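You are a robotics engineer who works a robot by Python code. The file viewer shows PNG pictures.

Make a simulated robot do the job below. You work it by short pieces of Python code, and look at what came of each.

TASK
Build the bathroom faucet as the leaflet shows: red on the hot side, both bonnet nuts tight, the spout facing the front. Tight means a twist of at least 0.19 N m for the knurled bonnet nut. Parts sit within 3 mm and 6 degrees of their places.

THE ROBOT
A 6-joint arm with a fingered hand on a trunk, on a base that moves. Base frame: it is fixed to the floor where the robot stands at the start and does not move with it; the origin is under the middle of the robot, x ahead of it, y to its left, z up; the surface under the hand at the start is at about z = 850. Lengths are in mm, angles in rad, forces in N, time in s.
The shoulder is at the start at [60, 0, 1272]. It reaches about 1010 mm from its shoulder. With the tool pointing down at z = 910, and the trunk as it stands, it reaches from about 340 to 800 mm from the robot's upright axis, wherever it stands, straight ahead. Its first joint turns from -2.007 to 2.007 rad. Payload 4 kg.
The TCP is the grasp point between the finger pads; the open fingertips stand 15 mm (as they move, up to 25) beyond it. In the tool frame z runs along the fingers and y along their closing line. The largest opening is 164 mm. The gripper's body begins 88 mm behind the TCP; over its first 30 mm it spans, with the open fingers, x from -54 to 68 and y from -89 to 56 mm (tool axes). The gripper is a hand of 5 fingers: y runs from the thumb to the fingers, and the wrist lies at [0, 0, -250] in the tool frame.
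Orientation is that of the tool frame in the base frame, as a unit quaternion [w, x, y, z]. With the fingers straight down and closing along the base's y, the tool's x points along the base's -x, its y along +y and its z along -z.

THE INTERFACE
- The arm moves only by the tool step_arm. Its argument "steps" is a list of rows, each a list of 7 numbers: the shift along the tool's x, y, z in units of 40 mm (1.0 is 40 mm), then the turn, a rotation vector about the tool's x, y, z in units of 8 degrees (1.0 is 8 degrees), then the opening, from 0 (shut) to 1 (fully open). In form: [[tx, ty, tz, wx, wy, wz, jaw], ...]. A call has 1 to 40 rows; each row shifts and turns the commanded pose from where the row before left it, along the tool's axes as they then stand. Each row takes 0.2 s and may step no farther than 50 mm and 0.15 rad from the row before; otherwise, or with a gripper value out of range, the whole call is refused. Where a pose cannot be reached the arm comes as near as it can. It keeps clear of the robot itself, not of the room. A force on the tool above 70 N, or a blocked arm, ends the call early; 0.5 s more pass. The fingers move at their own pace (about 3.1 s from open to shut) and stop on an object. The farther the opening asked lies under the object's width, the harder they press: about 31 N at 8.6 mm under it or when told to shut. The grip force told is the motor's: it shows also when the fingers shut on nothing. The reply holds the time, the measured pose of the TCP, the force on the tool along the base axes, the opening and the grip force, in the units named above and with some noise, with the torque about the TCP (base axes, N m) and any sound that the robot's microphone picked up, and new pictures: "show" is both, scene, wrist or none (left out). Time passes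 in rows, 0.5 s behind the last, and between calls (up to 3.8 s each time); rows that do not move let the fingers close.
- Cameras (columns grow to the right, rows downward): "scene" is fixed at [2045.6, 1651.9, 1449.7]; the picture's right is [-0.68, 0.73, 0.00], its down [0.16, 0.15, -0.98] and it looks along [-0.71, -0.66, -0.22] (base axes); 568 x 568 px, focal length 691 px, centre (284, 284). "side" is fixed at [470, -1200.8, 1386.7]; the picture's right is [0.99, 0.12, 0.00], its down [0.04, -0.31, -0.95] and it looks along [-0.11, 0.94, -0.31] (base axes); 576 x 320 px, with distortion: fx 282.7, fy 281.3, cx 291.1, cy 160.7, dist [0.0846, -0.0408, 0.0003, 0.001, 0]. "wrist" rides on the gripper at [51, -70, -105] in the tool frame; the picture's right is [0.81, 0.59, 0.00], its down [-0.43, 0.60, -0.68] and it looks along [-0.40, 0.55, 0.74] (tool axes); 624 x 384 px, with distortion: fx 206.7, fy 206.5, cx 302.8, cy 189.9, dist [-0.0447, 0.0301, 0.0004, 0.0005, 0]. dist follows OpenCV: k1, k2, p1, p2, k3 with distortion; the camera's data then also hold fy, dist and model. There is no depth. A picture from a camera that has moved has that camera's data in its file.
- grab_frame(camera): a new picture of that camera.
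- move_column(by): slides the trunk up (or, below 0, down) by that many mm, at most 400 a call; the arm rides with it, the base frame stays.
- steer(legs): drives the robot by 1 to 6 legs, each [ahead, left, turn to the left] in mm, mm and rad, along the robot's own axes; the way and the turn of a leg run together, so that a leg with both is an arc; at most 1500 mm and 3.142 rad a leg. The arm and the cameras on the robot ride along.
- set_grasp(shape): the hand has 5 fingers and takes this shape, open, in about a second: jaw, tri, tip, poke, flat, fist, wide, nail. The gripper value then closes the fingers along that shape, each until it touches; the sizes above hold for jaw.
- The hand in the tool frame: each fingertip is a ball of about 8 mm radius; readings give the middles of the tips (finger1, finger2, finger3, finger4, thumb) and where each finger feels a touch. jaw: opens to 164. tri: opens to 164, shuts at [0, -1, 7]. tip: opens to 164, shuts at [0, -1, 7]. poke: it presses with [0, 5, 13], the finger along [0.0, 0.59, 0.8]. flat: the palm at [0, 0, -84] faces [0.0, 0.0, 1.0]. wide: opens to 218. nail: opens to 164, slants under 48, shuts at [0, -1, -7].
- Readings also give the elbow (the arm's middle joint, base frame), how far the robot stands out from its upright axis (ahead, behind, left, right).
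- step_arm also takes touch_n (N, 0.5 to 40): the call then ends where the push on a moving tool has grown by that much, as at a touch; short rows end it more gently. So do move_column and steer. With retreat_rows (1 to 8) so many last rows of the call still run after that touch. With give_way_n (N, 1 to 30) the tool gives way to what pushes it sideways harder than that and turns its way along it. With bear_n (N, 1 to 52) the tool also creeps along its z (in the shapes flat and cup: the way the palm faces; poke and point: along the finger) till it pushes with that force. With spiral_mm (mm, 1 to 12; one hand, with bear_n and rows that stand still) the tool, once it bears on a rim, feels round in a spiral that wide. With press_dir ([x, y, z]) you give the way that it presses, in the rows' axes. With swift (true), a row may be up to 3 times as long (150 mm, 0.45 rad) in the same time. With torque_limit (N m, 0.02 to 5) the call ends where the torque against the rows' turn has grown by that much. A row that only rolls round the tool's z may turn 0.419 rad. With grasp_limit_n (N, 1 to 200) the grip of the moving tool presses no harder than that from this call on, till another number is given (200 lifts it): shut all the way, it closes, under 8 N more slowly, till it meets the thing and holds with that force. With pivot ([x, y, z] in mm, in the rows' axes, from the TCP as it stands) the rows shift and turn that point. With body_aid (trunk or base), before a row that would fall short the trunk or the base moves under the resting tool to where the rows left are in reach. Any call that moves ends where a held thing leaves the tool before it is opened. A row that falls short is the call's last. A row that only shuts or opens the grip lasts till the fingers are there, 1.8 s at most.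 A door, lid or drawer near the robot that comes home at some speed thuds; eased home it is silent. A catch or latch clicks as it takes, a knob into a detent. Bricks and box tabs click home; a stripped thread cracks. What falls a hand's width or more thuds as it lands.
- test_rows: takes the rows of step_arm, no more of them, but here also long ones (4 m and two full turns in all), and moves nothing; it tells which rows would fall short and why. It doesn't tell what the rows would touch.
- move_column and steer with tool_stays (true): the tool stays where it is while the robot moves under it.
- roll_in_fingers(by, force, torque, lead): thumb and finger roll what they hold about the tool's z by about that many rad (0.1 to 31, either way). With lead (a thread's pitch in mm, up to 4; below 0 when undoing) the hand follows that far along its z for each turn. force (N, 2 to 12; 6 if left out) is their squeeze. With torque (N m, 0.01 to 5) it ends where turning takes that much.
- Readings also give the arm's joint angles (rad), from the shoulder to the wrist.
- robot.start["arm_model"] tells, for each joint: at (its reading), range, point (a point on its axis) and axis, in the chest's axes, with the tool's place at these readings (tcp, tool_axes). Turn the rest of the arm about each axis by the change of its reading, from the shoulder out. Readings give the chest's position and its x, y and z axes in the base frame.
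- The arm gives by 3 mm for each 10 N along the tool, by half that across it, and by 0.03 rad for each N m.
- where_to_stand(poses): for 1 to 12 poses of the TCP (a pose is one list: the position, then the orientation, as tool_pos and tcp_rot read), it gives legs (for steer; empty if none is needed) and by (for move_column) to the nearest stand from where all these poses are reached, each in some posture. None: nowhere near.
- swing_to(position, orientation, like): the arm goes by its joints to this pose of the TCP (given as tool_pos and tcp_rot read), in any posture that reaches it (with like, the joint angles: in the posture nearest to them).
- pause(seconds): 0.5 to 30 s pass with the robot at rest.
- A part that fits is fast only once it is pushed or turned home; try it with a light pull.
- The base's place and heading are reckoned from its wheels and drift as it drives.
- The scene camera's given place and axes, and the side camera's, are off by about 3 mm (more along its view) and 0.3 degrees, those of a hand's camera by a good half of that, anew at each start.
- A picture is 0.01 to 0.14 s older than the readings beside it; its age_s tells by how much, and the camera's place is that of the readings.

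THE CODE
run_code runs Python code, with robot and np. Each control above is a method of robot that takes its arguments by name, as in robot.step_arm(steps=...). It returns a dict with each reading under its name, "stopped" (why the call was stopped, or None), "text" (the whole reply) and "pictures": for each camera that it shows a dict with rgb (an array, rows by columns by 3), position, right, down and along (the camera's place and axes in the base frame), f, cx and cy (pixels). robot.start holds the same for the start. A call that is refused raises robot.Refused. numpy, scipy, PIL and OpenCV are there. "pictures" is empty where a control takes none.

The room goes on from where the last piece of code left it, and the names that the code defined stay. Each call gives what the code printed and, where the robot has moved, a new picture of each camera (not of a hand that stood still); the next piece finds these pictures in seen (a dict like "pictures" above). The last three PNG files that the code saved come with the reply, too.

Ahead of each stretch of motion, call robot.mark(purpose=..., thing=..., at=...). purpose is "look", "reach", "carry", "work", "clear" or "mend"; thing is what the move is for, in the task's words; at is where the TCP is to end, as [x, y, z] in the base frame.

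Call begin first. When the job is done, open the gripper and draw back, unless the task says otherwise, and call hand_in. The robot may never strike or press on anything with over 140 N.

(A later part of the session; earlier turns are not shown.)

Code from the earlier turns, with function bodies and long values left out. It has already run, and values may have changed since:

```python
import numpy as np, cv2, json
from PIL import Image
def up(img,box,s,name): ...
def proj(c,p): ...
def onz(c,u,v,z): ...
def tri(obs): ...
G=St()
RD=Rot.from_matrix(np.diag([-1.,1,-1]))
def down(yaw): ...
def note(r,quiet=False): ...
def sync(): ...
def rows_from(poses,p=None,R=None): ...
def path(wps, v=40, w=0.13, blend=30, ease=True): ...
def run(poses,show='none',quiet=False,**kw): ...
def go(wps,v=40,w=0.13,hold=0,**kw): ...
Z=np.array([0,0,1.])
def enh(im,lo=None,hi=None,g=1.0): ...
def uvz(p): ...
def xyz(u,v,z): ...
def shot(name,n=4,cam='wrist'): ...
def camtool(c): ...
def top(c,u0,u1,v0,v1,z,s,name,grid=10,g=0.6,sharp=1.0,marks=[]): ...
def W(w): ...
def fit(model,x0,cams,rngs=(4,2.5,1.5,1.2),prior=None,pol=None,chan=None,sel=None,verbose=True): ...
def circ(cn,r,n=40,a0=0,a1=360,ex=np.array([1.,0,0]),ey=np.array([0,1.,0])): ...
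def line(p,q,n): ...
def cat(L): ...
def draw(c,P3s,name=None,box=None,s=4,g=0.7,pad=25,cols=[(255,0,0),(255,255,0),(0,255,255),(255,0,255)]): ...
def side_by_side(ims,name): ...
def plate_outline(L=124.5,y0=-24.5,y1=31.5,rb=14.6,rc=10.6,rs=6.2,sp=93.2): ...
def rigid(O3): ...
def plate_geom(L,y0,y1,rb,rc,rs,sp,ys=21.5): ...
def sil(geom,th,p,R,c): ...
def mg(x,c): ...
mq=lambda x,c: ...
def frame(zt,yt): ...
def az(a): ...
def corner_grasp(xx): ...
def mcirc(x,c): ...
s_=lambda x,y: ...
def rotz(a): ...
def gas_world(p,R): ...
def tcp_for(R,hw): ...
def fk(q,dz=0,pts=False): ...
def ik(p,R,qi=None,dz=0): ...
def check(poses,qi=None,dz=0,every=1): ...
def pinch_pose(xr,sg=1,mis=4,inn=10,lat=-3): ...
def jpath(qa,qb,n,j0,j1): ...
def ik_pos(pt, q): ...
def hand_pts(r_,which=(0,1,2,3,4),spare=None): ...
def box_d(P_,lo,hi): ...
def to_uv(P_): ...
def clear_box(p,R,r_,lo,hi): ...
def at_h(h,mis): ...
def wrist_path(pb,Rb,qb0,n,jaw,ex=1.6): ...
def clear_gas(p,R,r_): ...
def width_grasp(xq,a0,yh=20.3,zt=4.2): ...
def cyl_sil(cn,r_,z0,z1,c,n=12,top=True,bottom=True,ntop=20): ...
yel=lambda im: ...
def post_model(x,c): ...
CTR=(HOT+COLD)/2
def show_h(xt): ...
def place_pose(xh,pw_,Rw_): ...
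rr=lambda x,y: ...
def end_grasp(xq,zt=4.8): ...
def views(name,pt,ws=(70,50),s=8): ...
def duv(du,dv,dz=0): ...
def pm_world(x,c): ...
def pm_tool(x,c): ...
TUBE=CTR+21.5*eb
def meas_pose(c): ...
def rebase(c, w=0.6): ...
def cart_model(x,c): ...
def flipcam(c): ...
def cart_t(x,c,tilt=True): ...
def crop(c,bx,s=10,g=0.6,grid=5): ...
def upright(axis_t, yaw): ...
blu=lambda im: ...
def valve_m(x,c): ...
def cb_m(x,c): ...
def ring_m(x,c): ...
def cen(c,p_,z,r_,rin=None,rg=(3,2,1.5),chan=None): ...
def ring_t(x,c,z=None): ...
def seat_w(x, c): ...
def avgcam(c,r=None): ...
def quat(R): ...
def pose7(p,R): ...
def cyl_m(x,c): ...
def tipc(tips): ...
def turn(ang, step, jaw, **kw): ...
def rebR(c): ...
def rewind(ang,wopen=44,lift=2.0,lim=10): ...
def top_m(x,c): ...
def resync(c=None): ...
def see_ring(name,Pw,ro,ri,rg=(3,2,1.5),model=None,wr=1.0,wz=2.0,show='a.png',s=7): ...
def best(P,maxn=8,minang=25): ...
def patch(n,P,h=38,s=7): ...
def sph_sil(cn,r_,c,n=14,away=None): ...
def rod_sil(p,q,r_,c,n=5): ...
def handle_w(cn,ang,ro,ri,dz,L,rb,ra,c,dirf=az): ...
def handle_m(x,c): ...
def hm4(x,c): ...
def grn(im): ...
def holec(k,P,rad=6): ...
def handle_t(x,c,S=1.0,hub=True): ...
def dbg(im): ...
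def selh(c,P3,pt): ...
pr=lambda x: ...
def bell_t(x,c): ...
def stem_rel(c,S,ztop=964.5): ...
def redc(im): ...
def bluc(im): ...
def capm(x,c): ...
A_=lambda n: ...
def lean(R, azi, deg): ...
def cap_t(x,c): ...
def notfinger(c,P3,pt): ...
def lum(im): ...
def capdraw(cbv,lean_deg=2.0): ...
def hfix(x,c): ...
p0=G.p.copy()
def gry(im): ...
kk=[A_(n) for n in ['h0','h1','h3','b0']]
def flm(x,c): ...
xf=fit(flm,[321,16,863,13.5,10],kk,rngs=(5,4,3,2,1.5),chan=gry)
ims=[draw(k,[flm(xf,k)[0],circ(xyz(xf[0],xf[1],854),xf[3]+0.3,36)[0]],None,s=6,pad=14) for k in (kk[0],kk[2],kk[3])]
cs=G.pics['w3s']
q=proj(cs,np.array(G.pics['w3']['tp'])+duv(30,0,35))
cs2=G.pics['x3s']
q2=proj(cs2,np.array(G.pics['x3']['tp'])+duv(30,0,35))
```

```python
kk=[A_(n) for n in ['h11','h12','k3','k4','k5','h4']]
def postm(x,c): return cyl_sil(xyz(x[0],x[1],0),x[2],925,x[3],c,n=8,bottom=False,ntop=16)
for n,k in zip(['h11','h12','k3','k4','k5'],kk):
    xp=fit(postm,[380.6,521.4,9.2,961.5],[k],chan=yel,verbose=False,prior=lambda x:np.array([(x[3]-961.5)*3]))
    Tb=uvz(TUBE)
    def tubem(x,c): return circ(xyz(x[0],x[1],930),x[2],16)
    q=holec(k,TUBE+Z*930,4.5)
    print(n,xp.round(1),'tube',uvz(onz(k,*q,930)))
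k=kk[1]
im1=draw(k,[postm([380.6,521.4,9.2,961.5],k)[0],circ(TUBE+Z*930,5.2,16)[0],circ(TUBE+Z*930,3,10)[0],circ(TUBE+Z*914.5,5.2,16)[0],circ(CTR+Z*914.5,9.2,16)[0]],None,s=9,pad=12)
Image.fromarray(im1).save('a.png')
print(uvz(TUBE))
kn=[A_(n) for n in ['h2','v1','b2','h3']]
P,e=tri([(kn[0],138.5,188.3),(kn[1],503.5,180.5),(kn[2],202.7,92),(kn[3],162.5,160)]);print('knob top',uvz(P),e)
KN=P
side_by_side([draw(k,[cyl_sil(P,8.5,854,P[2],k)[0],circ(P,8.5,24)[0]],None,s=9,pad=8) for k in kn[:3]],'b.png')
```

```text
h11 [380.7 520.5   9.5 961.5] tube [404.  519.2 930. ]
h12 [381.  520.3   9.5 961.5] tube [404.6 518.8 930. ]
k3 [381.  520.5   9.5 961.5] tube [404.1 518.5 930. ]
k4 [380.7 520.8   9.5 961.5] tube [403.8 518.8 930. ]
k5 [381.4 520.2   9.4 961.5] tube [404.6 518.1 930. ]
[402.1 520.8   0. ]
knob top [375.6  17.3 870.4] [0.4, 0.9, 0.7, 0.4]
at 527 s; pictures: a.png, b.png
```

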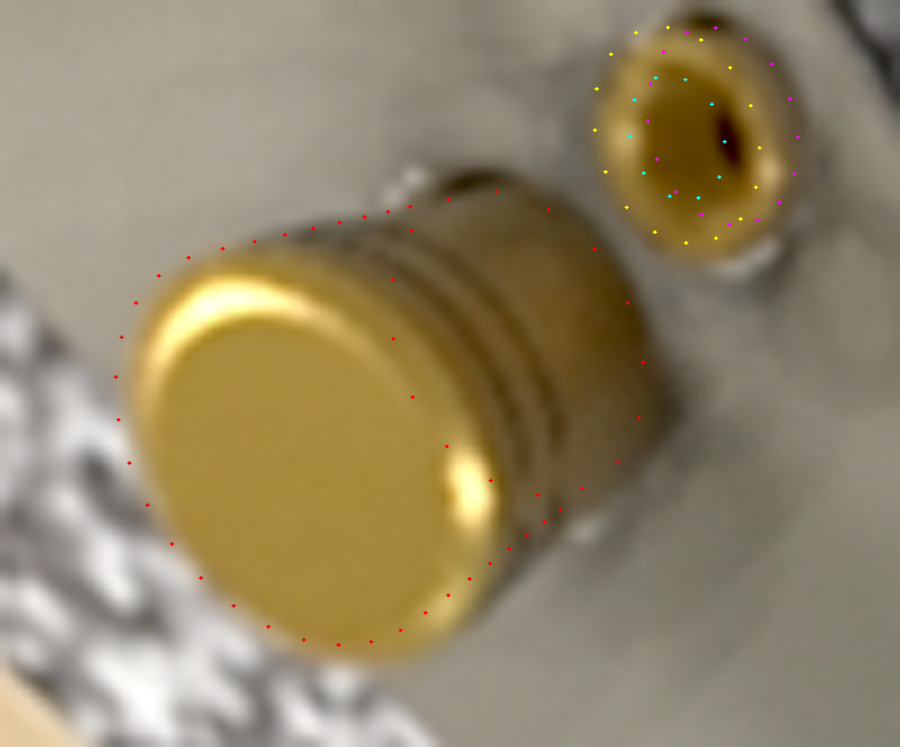

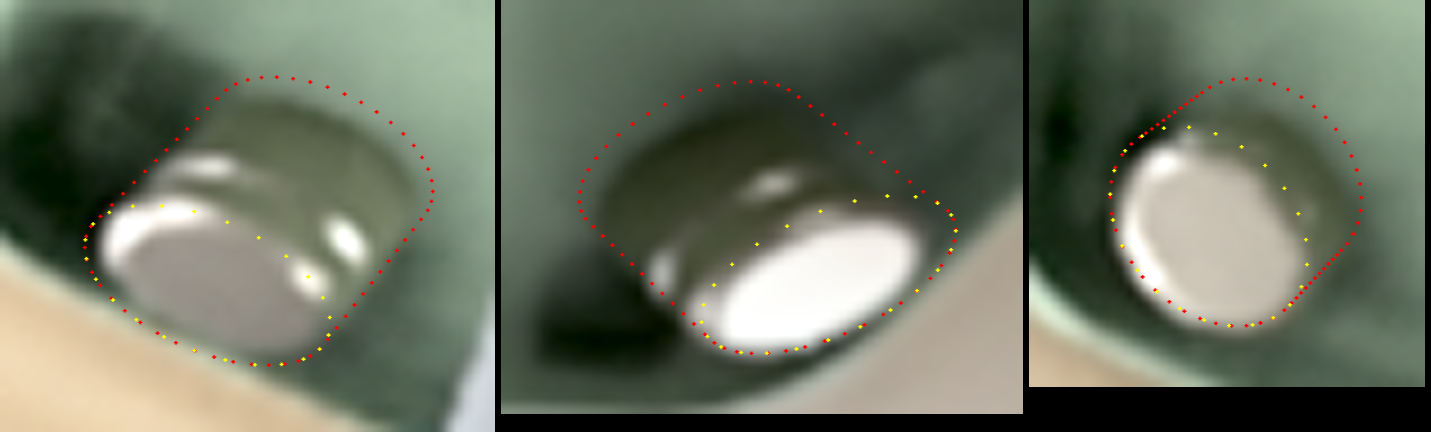

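```python
CTR=xyz(380.9,520.7,0);TUBE=xyz(403.2,519.9,0)
robot.mark(purpose='clear',thing='red cap',at=[float(G.p[0]),float(G.p[1]),1025.])
r=run([(G.p.copy(),G.R,W(38))],grasp_limit_n=200,quiet=True);print(r['grip_width'],r.get('touch'),r['wrist_force'],uvz(r['tool_pos']))
assert r['grip_width']>28
c=shot('k11',3);resync(c);pz=G.p*np.array([1,1,0])
FL=xyz(321.2,18.2,863.2);Rf=down(57.7);tg=xyz(321.2,19.7,870)
robot.mark(purpose='reach',thing='flange ring',at=[float(v) for v in tg])
ps=path([(pz+Z*1024,G.R,W(38),20),(xyz(350,350,1022),down(122),W(38)),(tg+duv(2,26,62),Rf,W(38)),(tg+Z*33,Rf,W(38),13)])
print(len(ps),robot.test_rows(steps=rows_from(ps))['text'][:60])
r=run(ps)
c,cs=views('f0',CTR+Z*960+duv(30,0),ws=(45,30),s=12)
k=avgcam(c);p_,R_=camtool(k)
xf=fit(flm,[321.2,18.2,863.2,15,10.2],[k],rngs=(3,2,1.5),chan=gry,prior=lambda x:np.array([(x[2]-863.2)*2]));print(xf.round(1),'tool',uvz(p_))
draw(k,[flm(xf,k)[0],circ(xyz(xf[0],xf[1],854.5),15,36)[0]],'c.png',s=9,pad=25,g=0.8)
```

```text
37.0 None [-0.4, -0.4, 0.3] [ 386.2  617.9 1000.8]
21 every row is in reach
fingertips at the last pose, as now be
{'t': 534.1, 'stopped': None, 'tool_pos': [778.4, -213.7, 904.6], 'wrist_force': [-0.9, 0.0, 0.1], 'wrist_torque': [0.0, 0.05, -0.03], 'grip_width': 37.0, 'finger_force': 0.1}
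   yaw/tilt [57.2  0.1 -0.2] joints [-0.41, 0.424, 0.0, 2.089, 0.007, 0.628, 0.696]
    joints allow a turn about the tool's z of : [2.269, -3.665]
fit n [48] rms px 0.42
[320.3  17.5 863.2  14.8   9.8] tool [320.8  20.3 904.9]
at 534 s; pictures: scene, wrist, side, a.png, b.png, c.png
```

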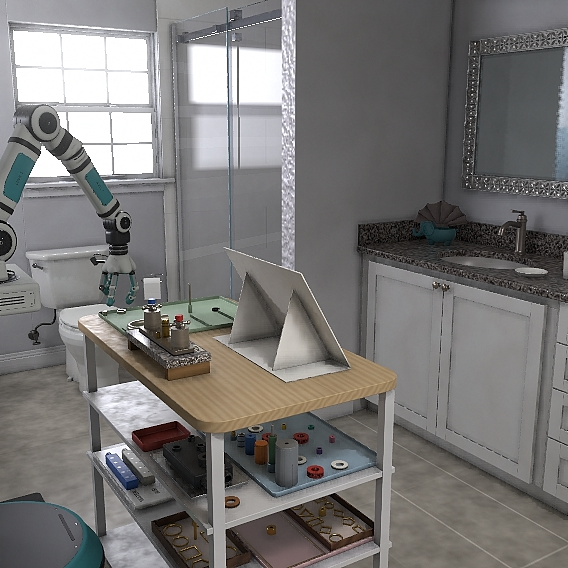

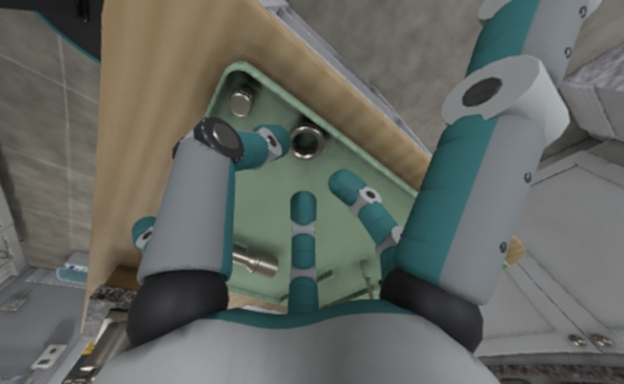

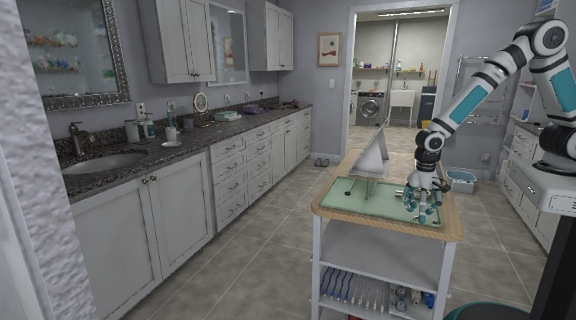

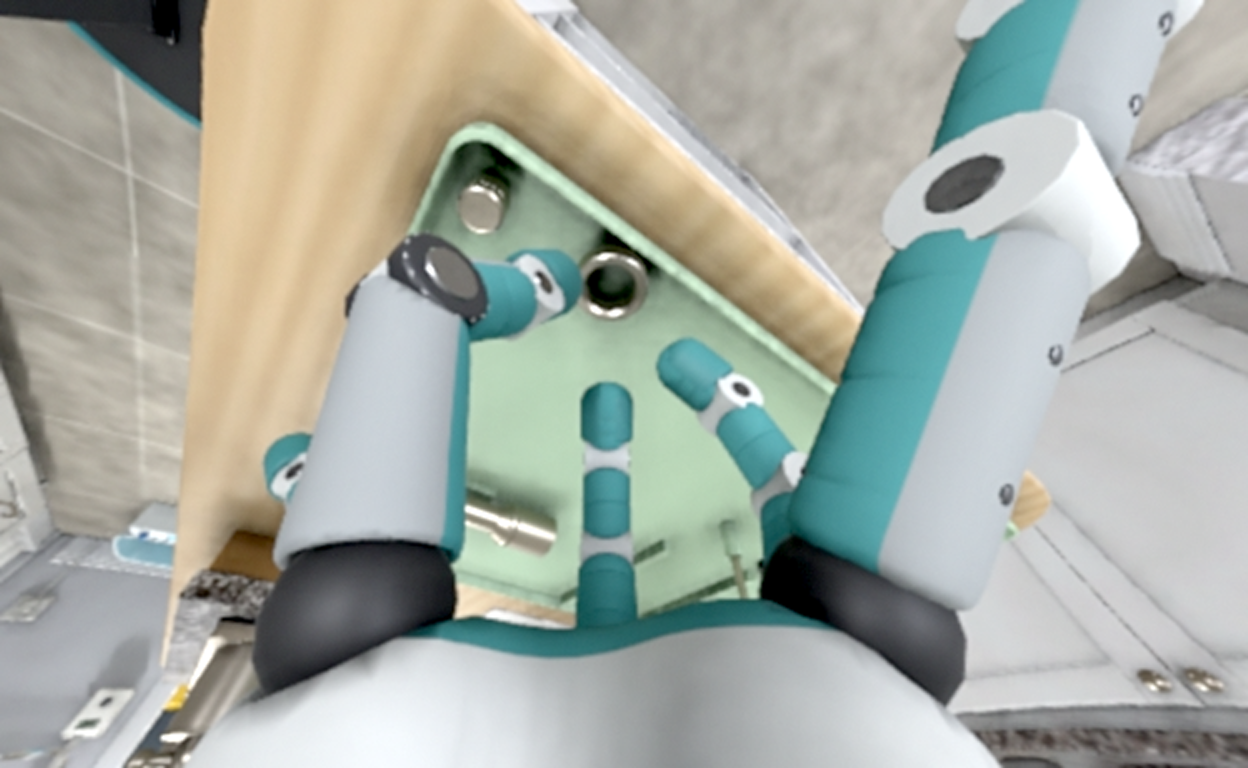

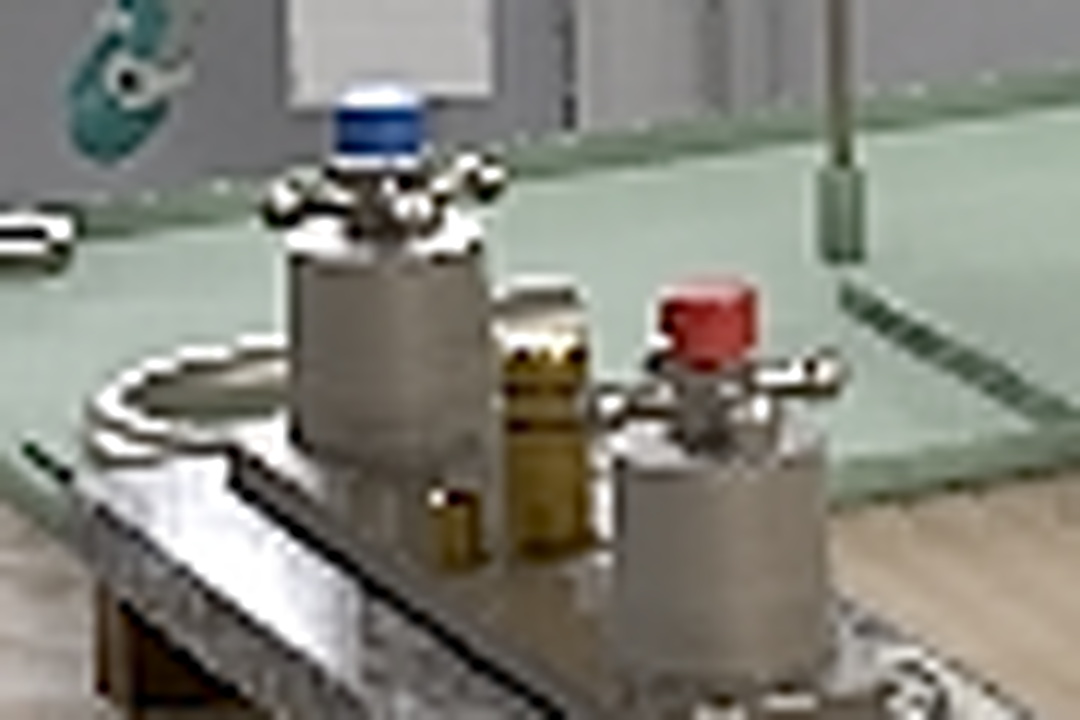

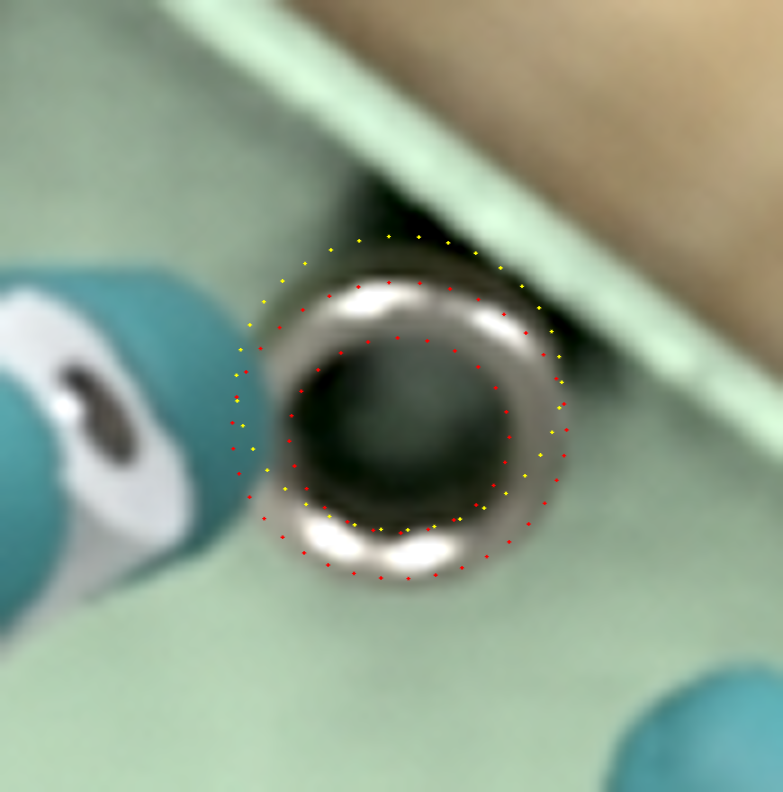

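```python
tp0=top(k,295,400,-20,50,863,8,'b.png')
resync(c)
tg=xyz(320.4,19.0,0);e=tg-G.p;e[2]=0;pe=G.p*np.array([1,1,0])+0.9*e
r=go([(pe+Z*882,Rf,W(38),10),(pe+Z*866,Rf,W(38),3.5)],touch_n=4)
print(r['fingertips'])
c=shot('f1',3);k=avgcam(c);p_,R_=camtool(k)
xf=fit(flm,[320.3,17.5,863.2,15,10.2],[k],rngs=(3,2,1.5),chan=gry,prior=lambda x:np.array([(x[2]-863.2)*2]));print(xf.round(1),'tool',uvz(p_))
draw(k,[flm(xf,k)[0],circ(xyz(xf[0],xf[1],854.5),15,36)[0]],'a.png',s=8,pad=35,g=0.8)
```

```text
{'t': 536.6, 'stopped': "stopped in row 8: the force on the tool changed by as much as was asked; the commanded pose now lies on the row's line, as far along as the tool got", 'tool_pos': [775.9, -215.6, 870.0], 'wrist_force': [0.0, -0.6, 0.5], 'wrist_torque': [0.07, -0.02, -0.03], 'grip_width': 37.2, 'finger_force': 0.1}
   yaw/tilt [57.8  0.  -0.3] joints [-0.412, 0.508, 0.0, 2.077, 0.005, 0.559, 0.689]
    joints allow a turn about the tool's z of : [2.269, -3.665]
    stopped in row 8 : the force on the tool changed by as much as was asked; the commanded pose now lies on the row's line, as far along as the tool got
[[113.4, -37.3, -11.3], [16.3, 21.7, 7.0], [-16.5, 21.3, 7.4], [-113.0, -36.9, -10.4], [-0.1, -26.4, 7.1]]
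fit n [55] rms px 0.43
[319.8  17.3 863.2  15.4   9.9] tool [318.9  18.3 869.9]
at 537 s; pictures: scene, wrist, side, b.png, a.png
```

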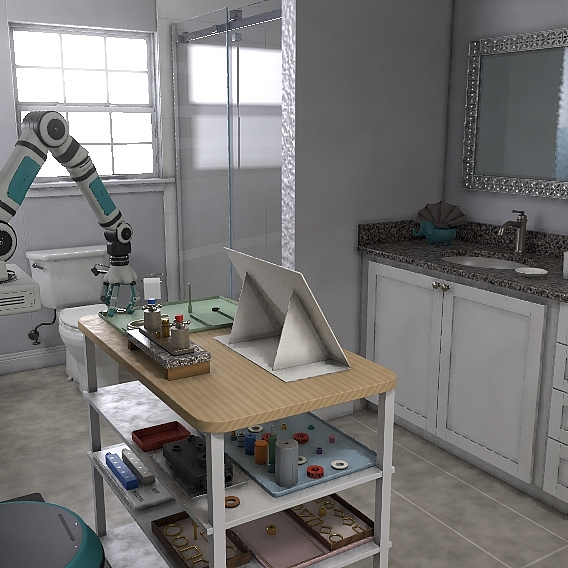

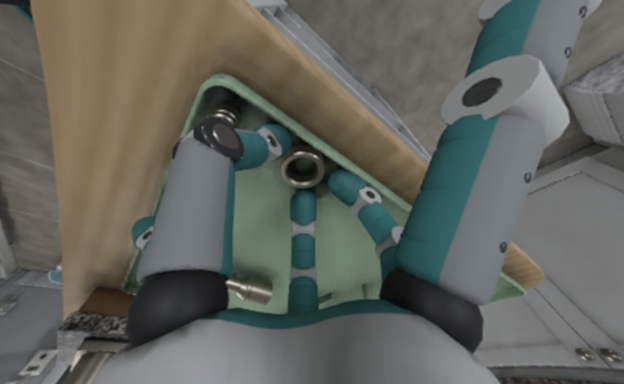

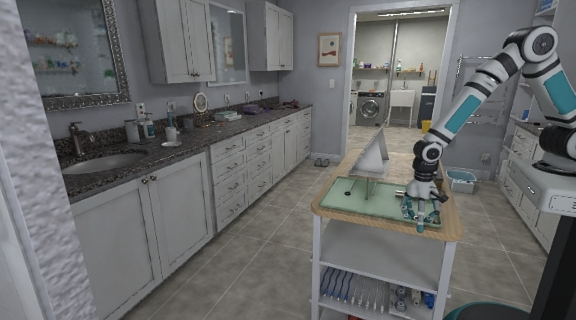

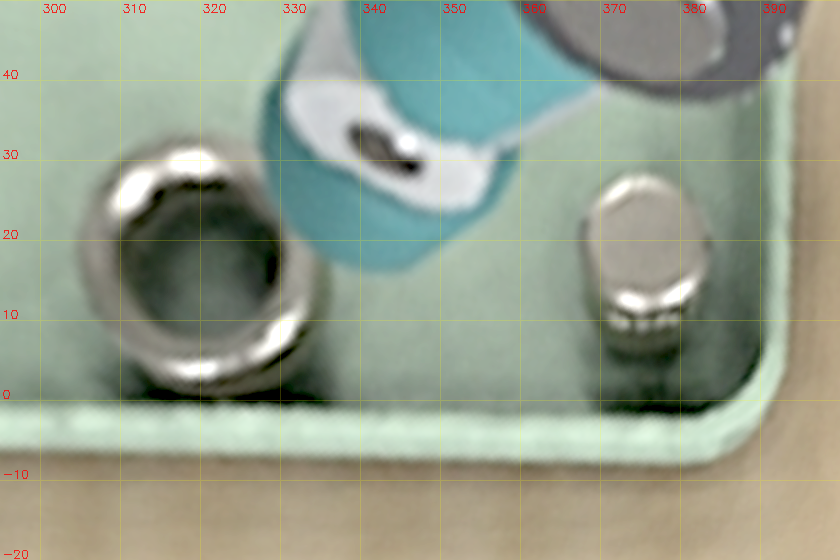

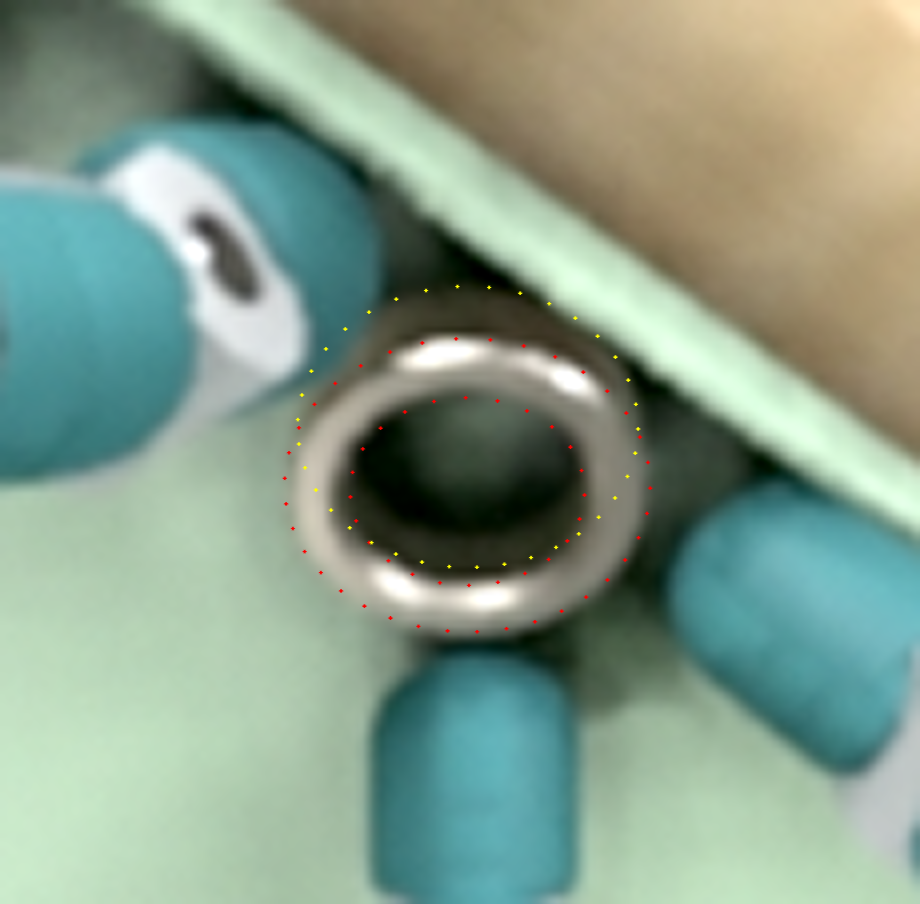

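```python
r=note(robot.step_arm(steps=[[0,0,0,0,0,0,W(38)],[0,0,0,0,0,0,0],[0,0,0,0,0,0,0]],bear_n=4,grasp_limit_n=6,show='none'));G.j=0
print(r['fingertips']);sync();G.R=Rf
robot.mark(purpose='carry',thing='flange ring',at=[float(CTR[0]),float(CTR[1]),930.])
r=run([(G.p+Z*z_,Rf,0) for z_ in (4,11,19,25)])
print(r['fingertips'])
c=shot('f2',2);f_=flipcam(c)
yr=fit(ring_t,[0,0,-6.5,15,10],[f_],rngs=(3,2,1.5),chan=gry,prior=lambda x:np.array([(x[3]-15.1)*3]));print(yr.round(2))
side_by_side([crop(G.pics['f1'],(272,140,335,200),s=11,g=0.8),crop(c,(272,140,335,200),s=11,g=0.8)],'a.png')
```

```text
{'t': 537.9, 'stopped': None, 'tool_pos': [777.0, -216.2, 869.2], 'wrist_force': [0.2, 0.2, 3.0], 'wrist_torque': [0.02, 0.04, -0.01], 'grip_width': 25.5, 'finger_force': 5.9}
   yaw/tilt [57.8  0.  -0.3] joints [-0.415, 0.51, 0.0, 2.077, 0.005, 0.557, 0.693]
    mean force : [-0.07, 0.0, 3.98]
    touch : [None, [9.9, 13.5, 9.6], [-8.5, 12.4, 7.8], None, [-0.3, -16.9, 7.3]]
    joints allow a turn about the tool's z of : [2.269, -3.665]
[[109.3, -34.8, -6.9], [11.8, 17.2, 5.5], [-13.2, 17.0, 5.7], [-108.6, -35.6, -7.7], [-0.6, -21.2, 6.9]]
{'t': 539.1, 'stopped': None, 'tool_pos': [778.3, -214.2, 893.1], 'wrist_force': [0.0, 0.3, -0.3], 'wrist_torque': [0.01, 0.01, 0.01], 'grip_width': 25.7, 'finger_force': 5.7}
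   yaw/tilt [57.8  0.  -0.3] joints [-0.414, 0.452, 0.0, 2.084, 0.005, 0.607, 0.691]
    touch : [None, [9.2, 12.7, 6.2], [-7.9, 11.9, 5.6], None, [-0.3, -14.6, 6.8]]
    joints allow a turn about the tool's z of : [2.269, -3.665]
[[97.8, -32.0, 0.3], [11.8, 17.2, 5.5], [-13.2, 17.0, 5.7], [-96.3, -30.9, 2.2], [-0.1, -20.4, 6.3]]
fit n [27] rms px 0.47
[-0.79 -1.81 -9.37 15.1  10.86]
at 539 s; pictures: scene, wrist, side, a.png
```

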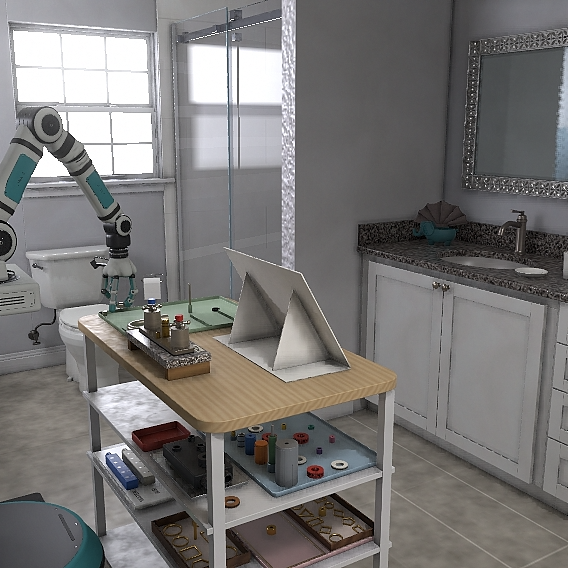

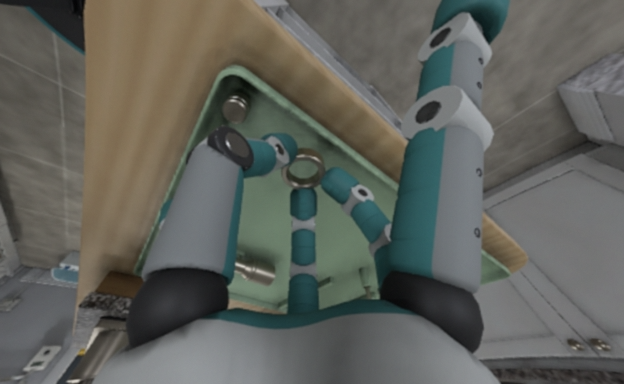

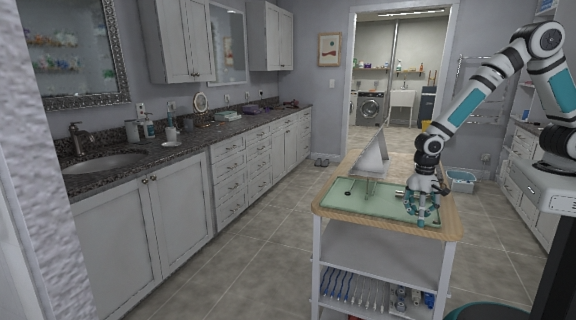

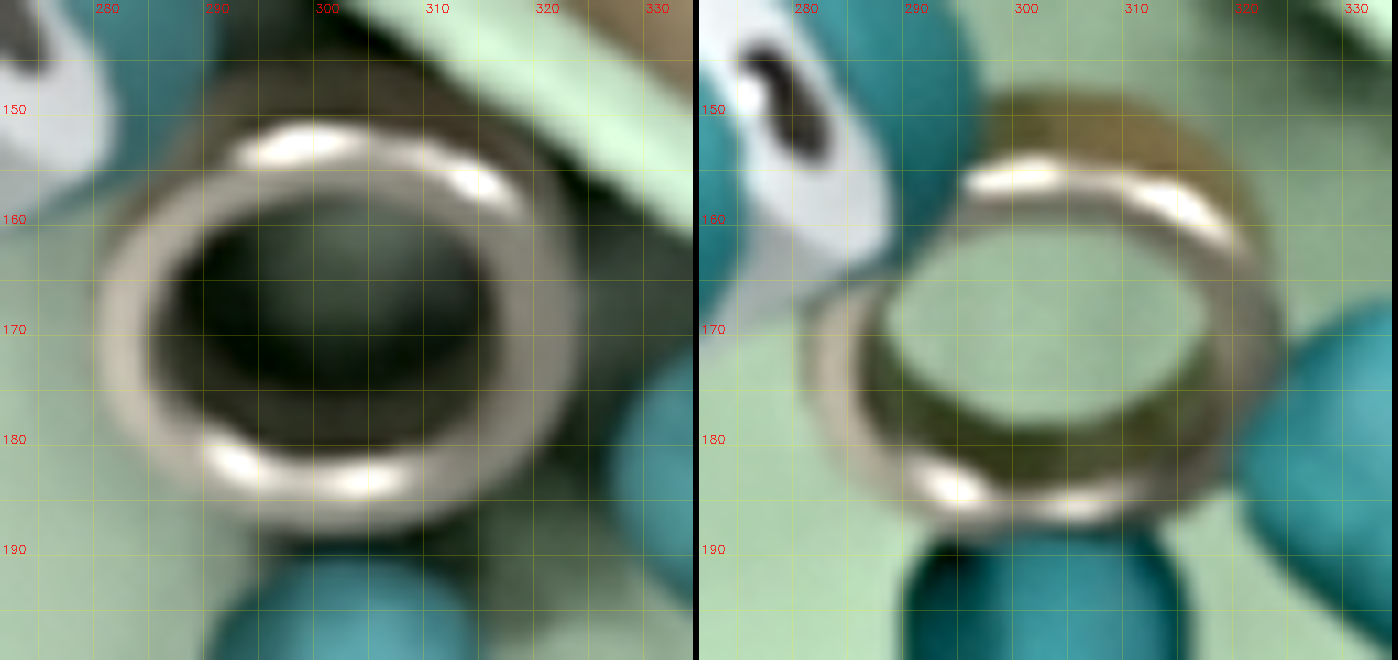

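```python
Rp=down(70.3-90+165.7)
rb_=np.array([-0.4,0.8,14.6])
tgp=CTR-Rp.apply(rb_)*np.array([1,1,0])
ps=path([(xyz(325,90,960),down(68),0),(xyz(350,330,1020),down(118),0),(tgp+duv(-4,-22,1020),Rp,0),(tgp+Z*1008,Rp,0,22),(tgp+Z*989,Rp,0,13)])
print(len(ps),robot.test_rows(steps=rows_from(ps))['text'][:60])
r=run(ps)
c,cs=views('f3',CTR+Z*975+duv(30,0),ws=(40,28),s=13)
k=avgcam(c);p_,R_=camtool(k);f_=flipcam(c)
print('tool',uvz(p_),'ring bottom',uvz(p_+R_.apply(rb_)))
draw(k,[postm([380.9,520.7,9.5,961.5],k)[0],cat([circ(p_+R_.apply([-0.4,0.8,5.8]),15.1,30),circ(p_+R_.apply([-0.4,0.8,5.8]),10.3,20)])[0],circ(TUBE+Z*930,5.5,16)[0]],'c.png',s=10,pad=10,g=0.8)
```

```text
18 every row is in reach
fingertips at the last pose, as now be
{'t': 543.6, 'stopped': None, 'tool_pos': [958.3, 258.4, 988.5], 'wrist_force': [-0.2, -0.5, -1.7], 'wrist_torque': [-0.02, -0.02, 0.01], 'grip_width': 25.7, 'finger_force': 6.6}
   yaw/tilt [146.2  -0.1   0. ] joints [0.717, 0.349, 0.0, 1.932, 0.003, 0.86, -1.981]
    touch : [None, [10.1, 10.9, 7.1], [-9.3, 11.0, 6.2], None, [-0.3, -15.0, 6.8]]
    joints allow a turn about the tool's z of : [4.887, -1.047]
tool [378.4 522.2 987.8] ring bottom [377.8 521.6 973.2]
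at 544 s; pictures: scene, wrist, side, a.png, b.png, c.png
```

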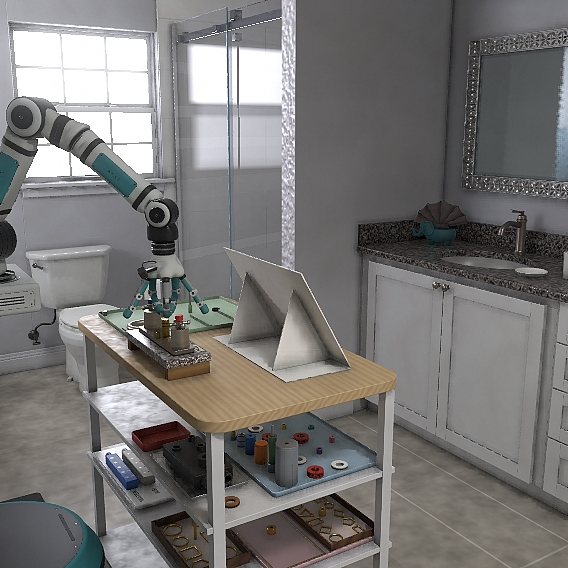

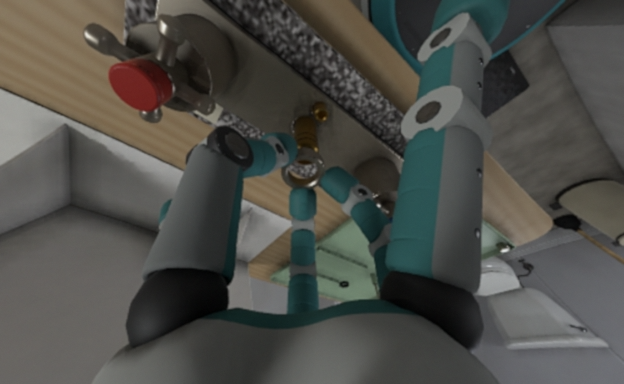

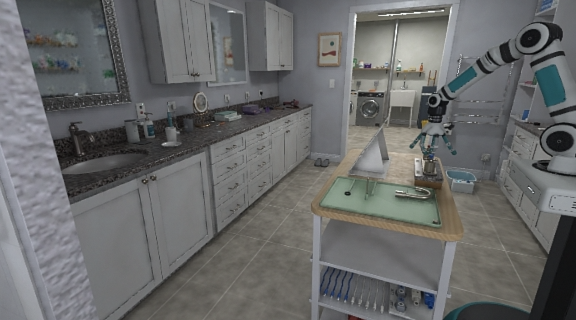

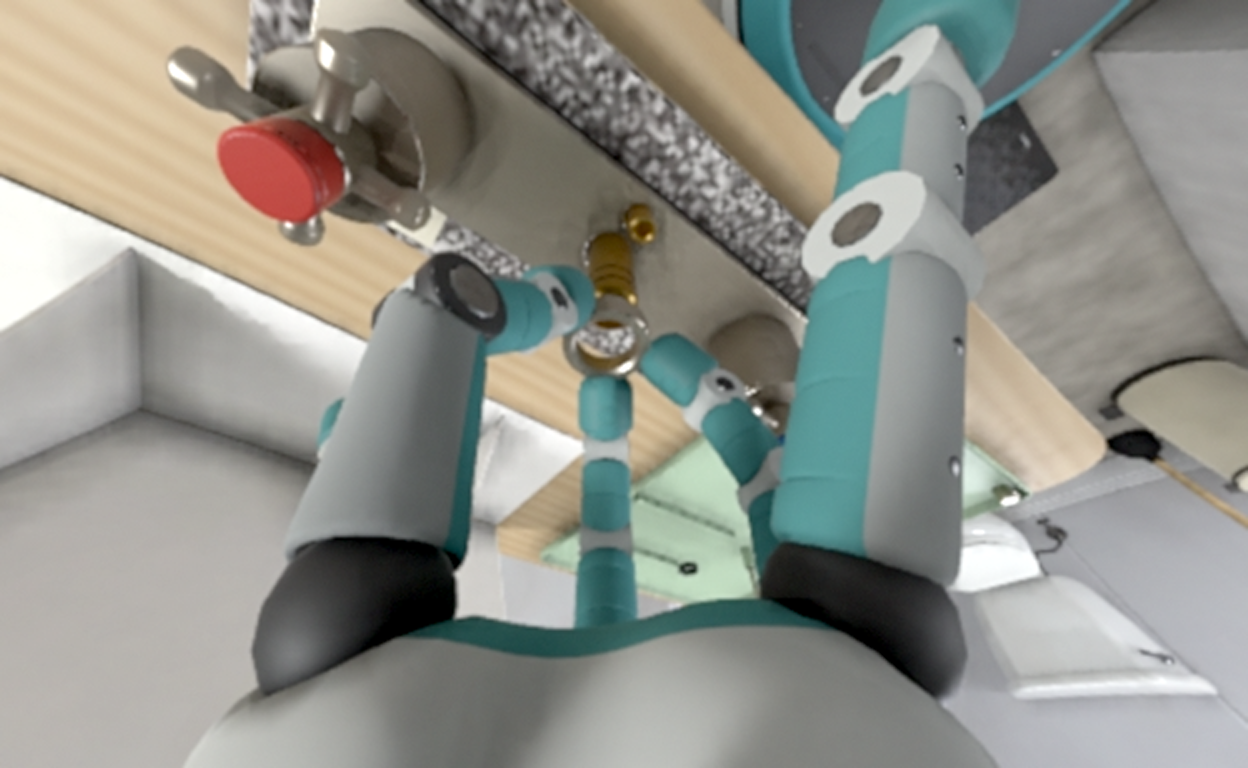

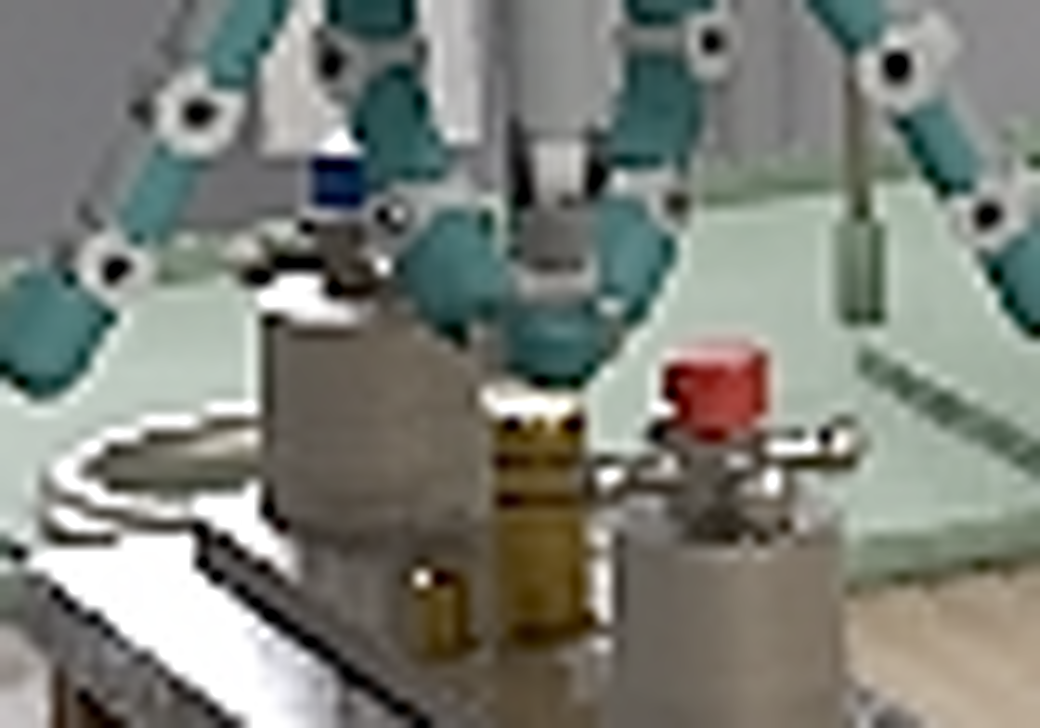

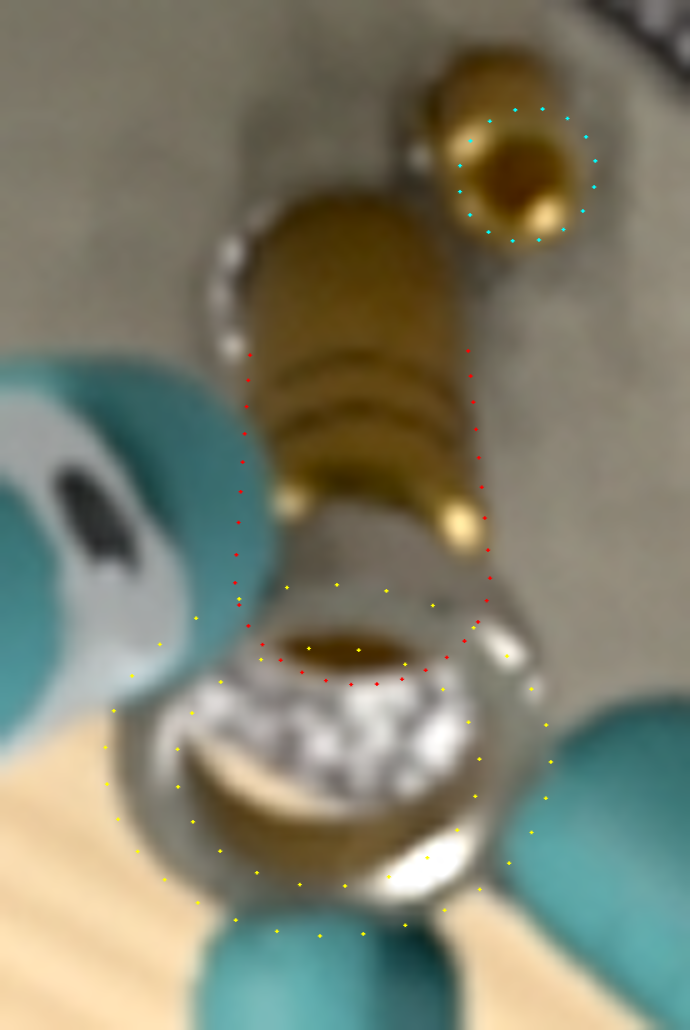

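```python
resync(c)
p0=G.p*np.array([1,1,0])+duv(2.4,-0.85)*0.95
robot.mark(purpose='carry',thing='flange ring',at=[float(p0[0]),float(p0[1]),930.])
r=go([(p0+Z*982,Rp,0,3),(p0+Z*970,Rp,0,3),(p0+Z*926,Rp,0,5)],touch_n=2.5)
print(uvz(G.p))
c,cs=views('f4',CTR+Z*950+duv(30,0),ws=(40,28),s=13)
Image.fromarray(crop(c,(262,120,350,225),s=9,g=0.8,grid=10)).save('a.png')
```

```text
{'t': 547.3, 'stopped': "stopped in row 16: the force on the tool changed by as much as was asked; the commanded pose now lies on the row's line, as far along as the tool got", 'tool_pos': [960.8, 255.1, 932.1], 'wrist_force': [0.1, 1.2, 0.9], 'wrist_torque': [-0.01, -0.02, -0.01], 'grip_width': 25.7, 'finger_force': 5.7}
   yaw/tilt [146.2  -0.1   0. ] joints [0.719, 0.443, 0.0, 1.963, 0.003, 0.733, -1.983]
    touch : [None, [10.0, 11.2, 6.0], [-8.9, 11.6, 7.0], None, [0.5, -16.2, 8.3]]
    joints allow a turn about the tool's z of : [4.887, -1.047]
    stopped in row 16 : the force on the tool changed by as much as was asked; the commanded pose now lies on the row's line, as far along as the tool got
[381.1 520.3 932.1]
at 547 s; pictures: scene, wrist, side, b.png, a.png
```

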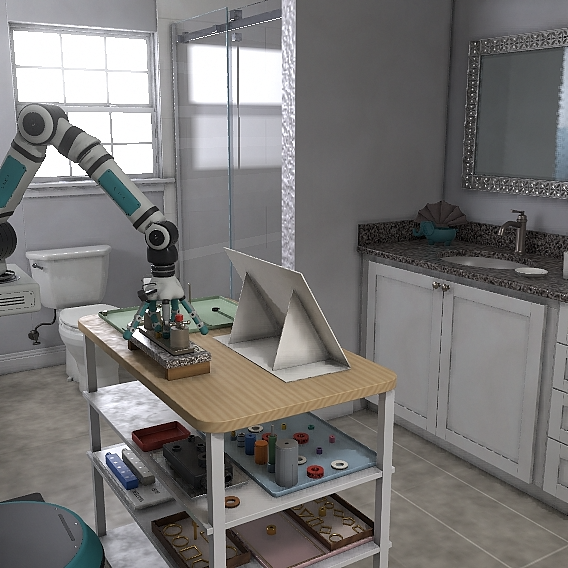

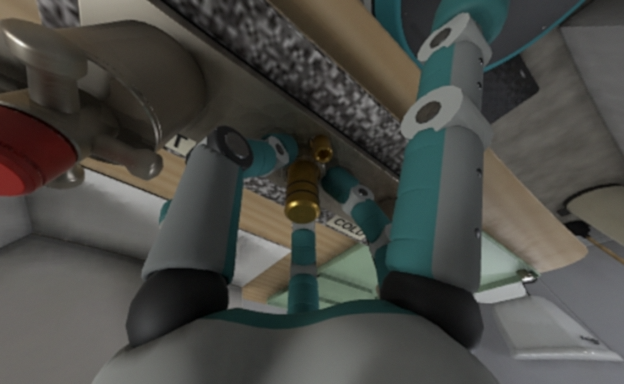

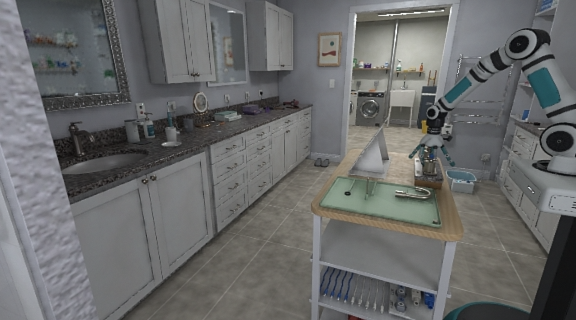

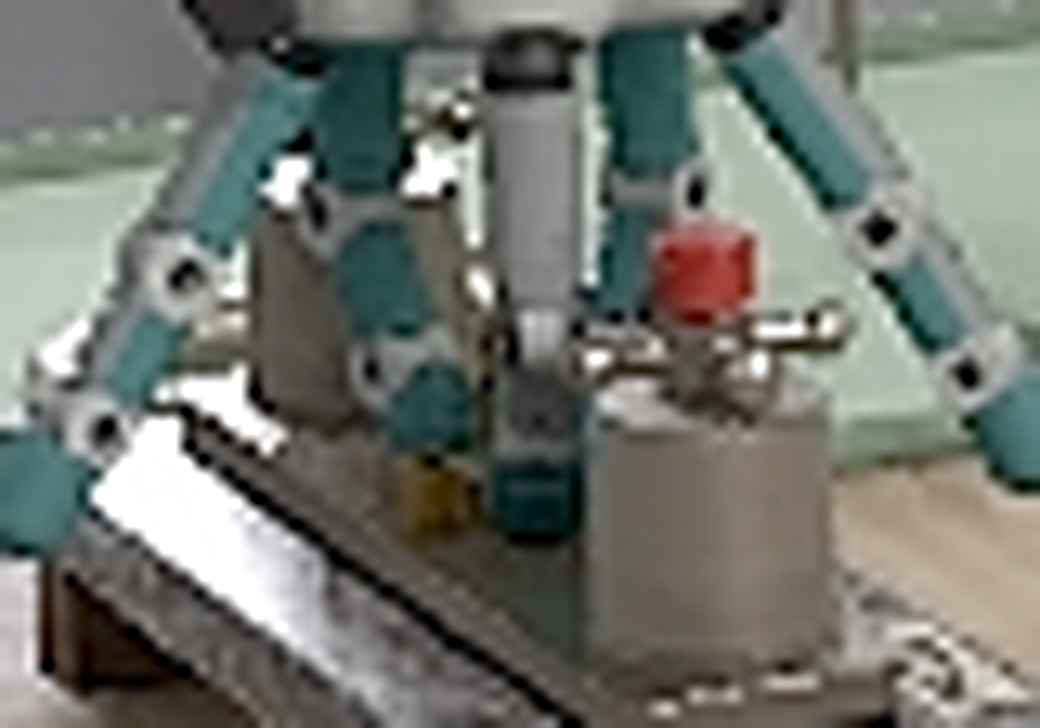

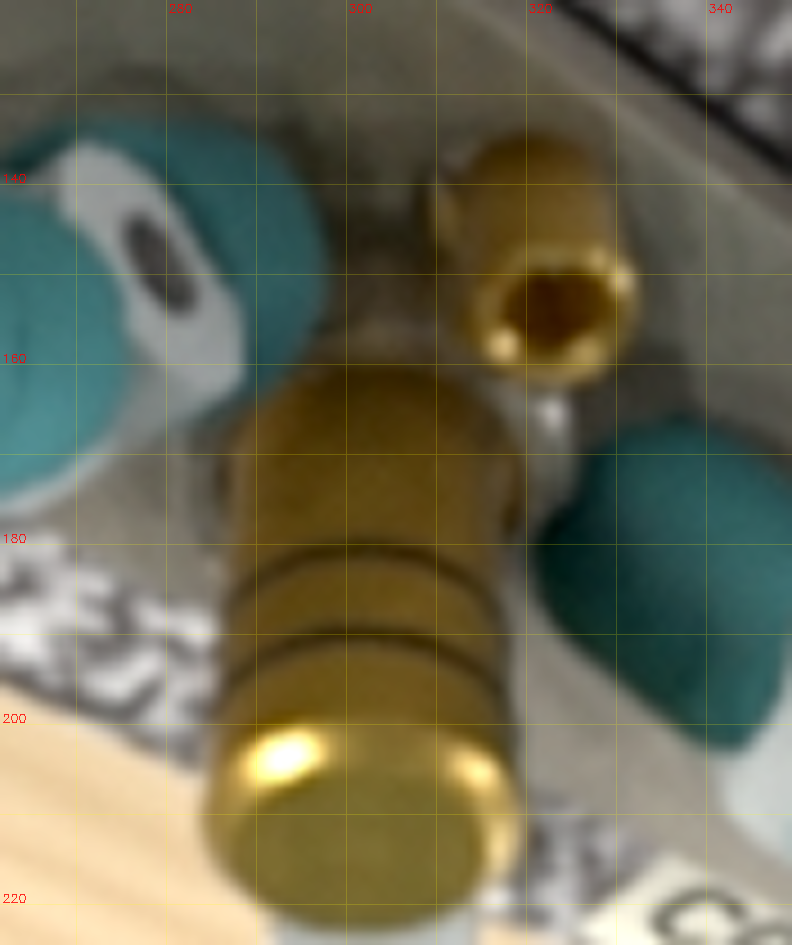

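```python
robot.mark(purpose='clear',thing='flange ring',at=[float(G.p[0]),float(G.p[1]),1015.])
r=run([(G.p.copy(),G.R,W(34))],grasp_limit_n=200,quiet=True);print(r['grip_width'],r.get('touch'),r['wrist_force'],uvz(r['tool_pos']))
c=shot('f5',3)
side_by_side([crop(G.pics['f4'],(272,130,340,200),s=10,g=0.6,grid=10),crop(c,(272,130,340,200),s=10,g=0.6,grid=10)],'a.png')
print(best(xyz(44,154,860),8))
side_by_side([patch(n,xyz(44,154,858),h=20) for n in ['k7','k6','k1']],'b.png')
```

```text
33.0 None [0.2, -0.1, 0.2] [382.6 521.2 930.9]
[(122, 'k7', [301.0, 101.0], False), (139, 'w1', [505.0, 94.0], False), (155, 'k6', [301.0, 81.0], False), (155, 'k8', [303.0, 84.0], False), (165, 'k1', [252.0, 198.0], False), (169, 'w2', [458.0, 72.0], True), (188, 'w0', [443.0, 71.0], False), (189, 'k0', [257.0, 170.0], True)]
at 549 s; pictures: scene, wrist, side, a.png, b.png
```

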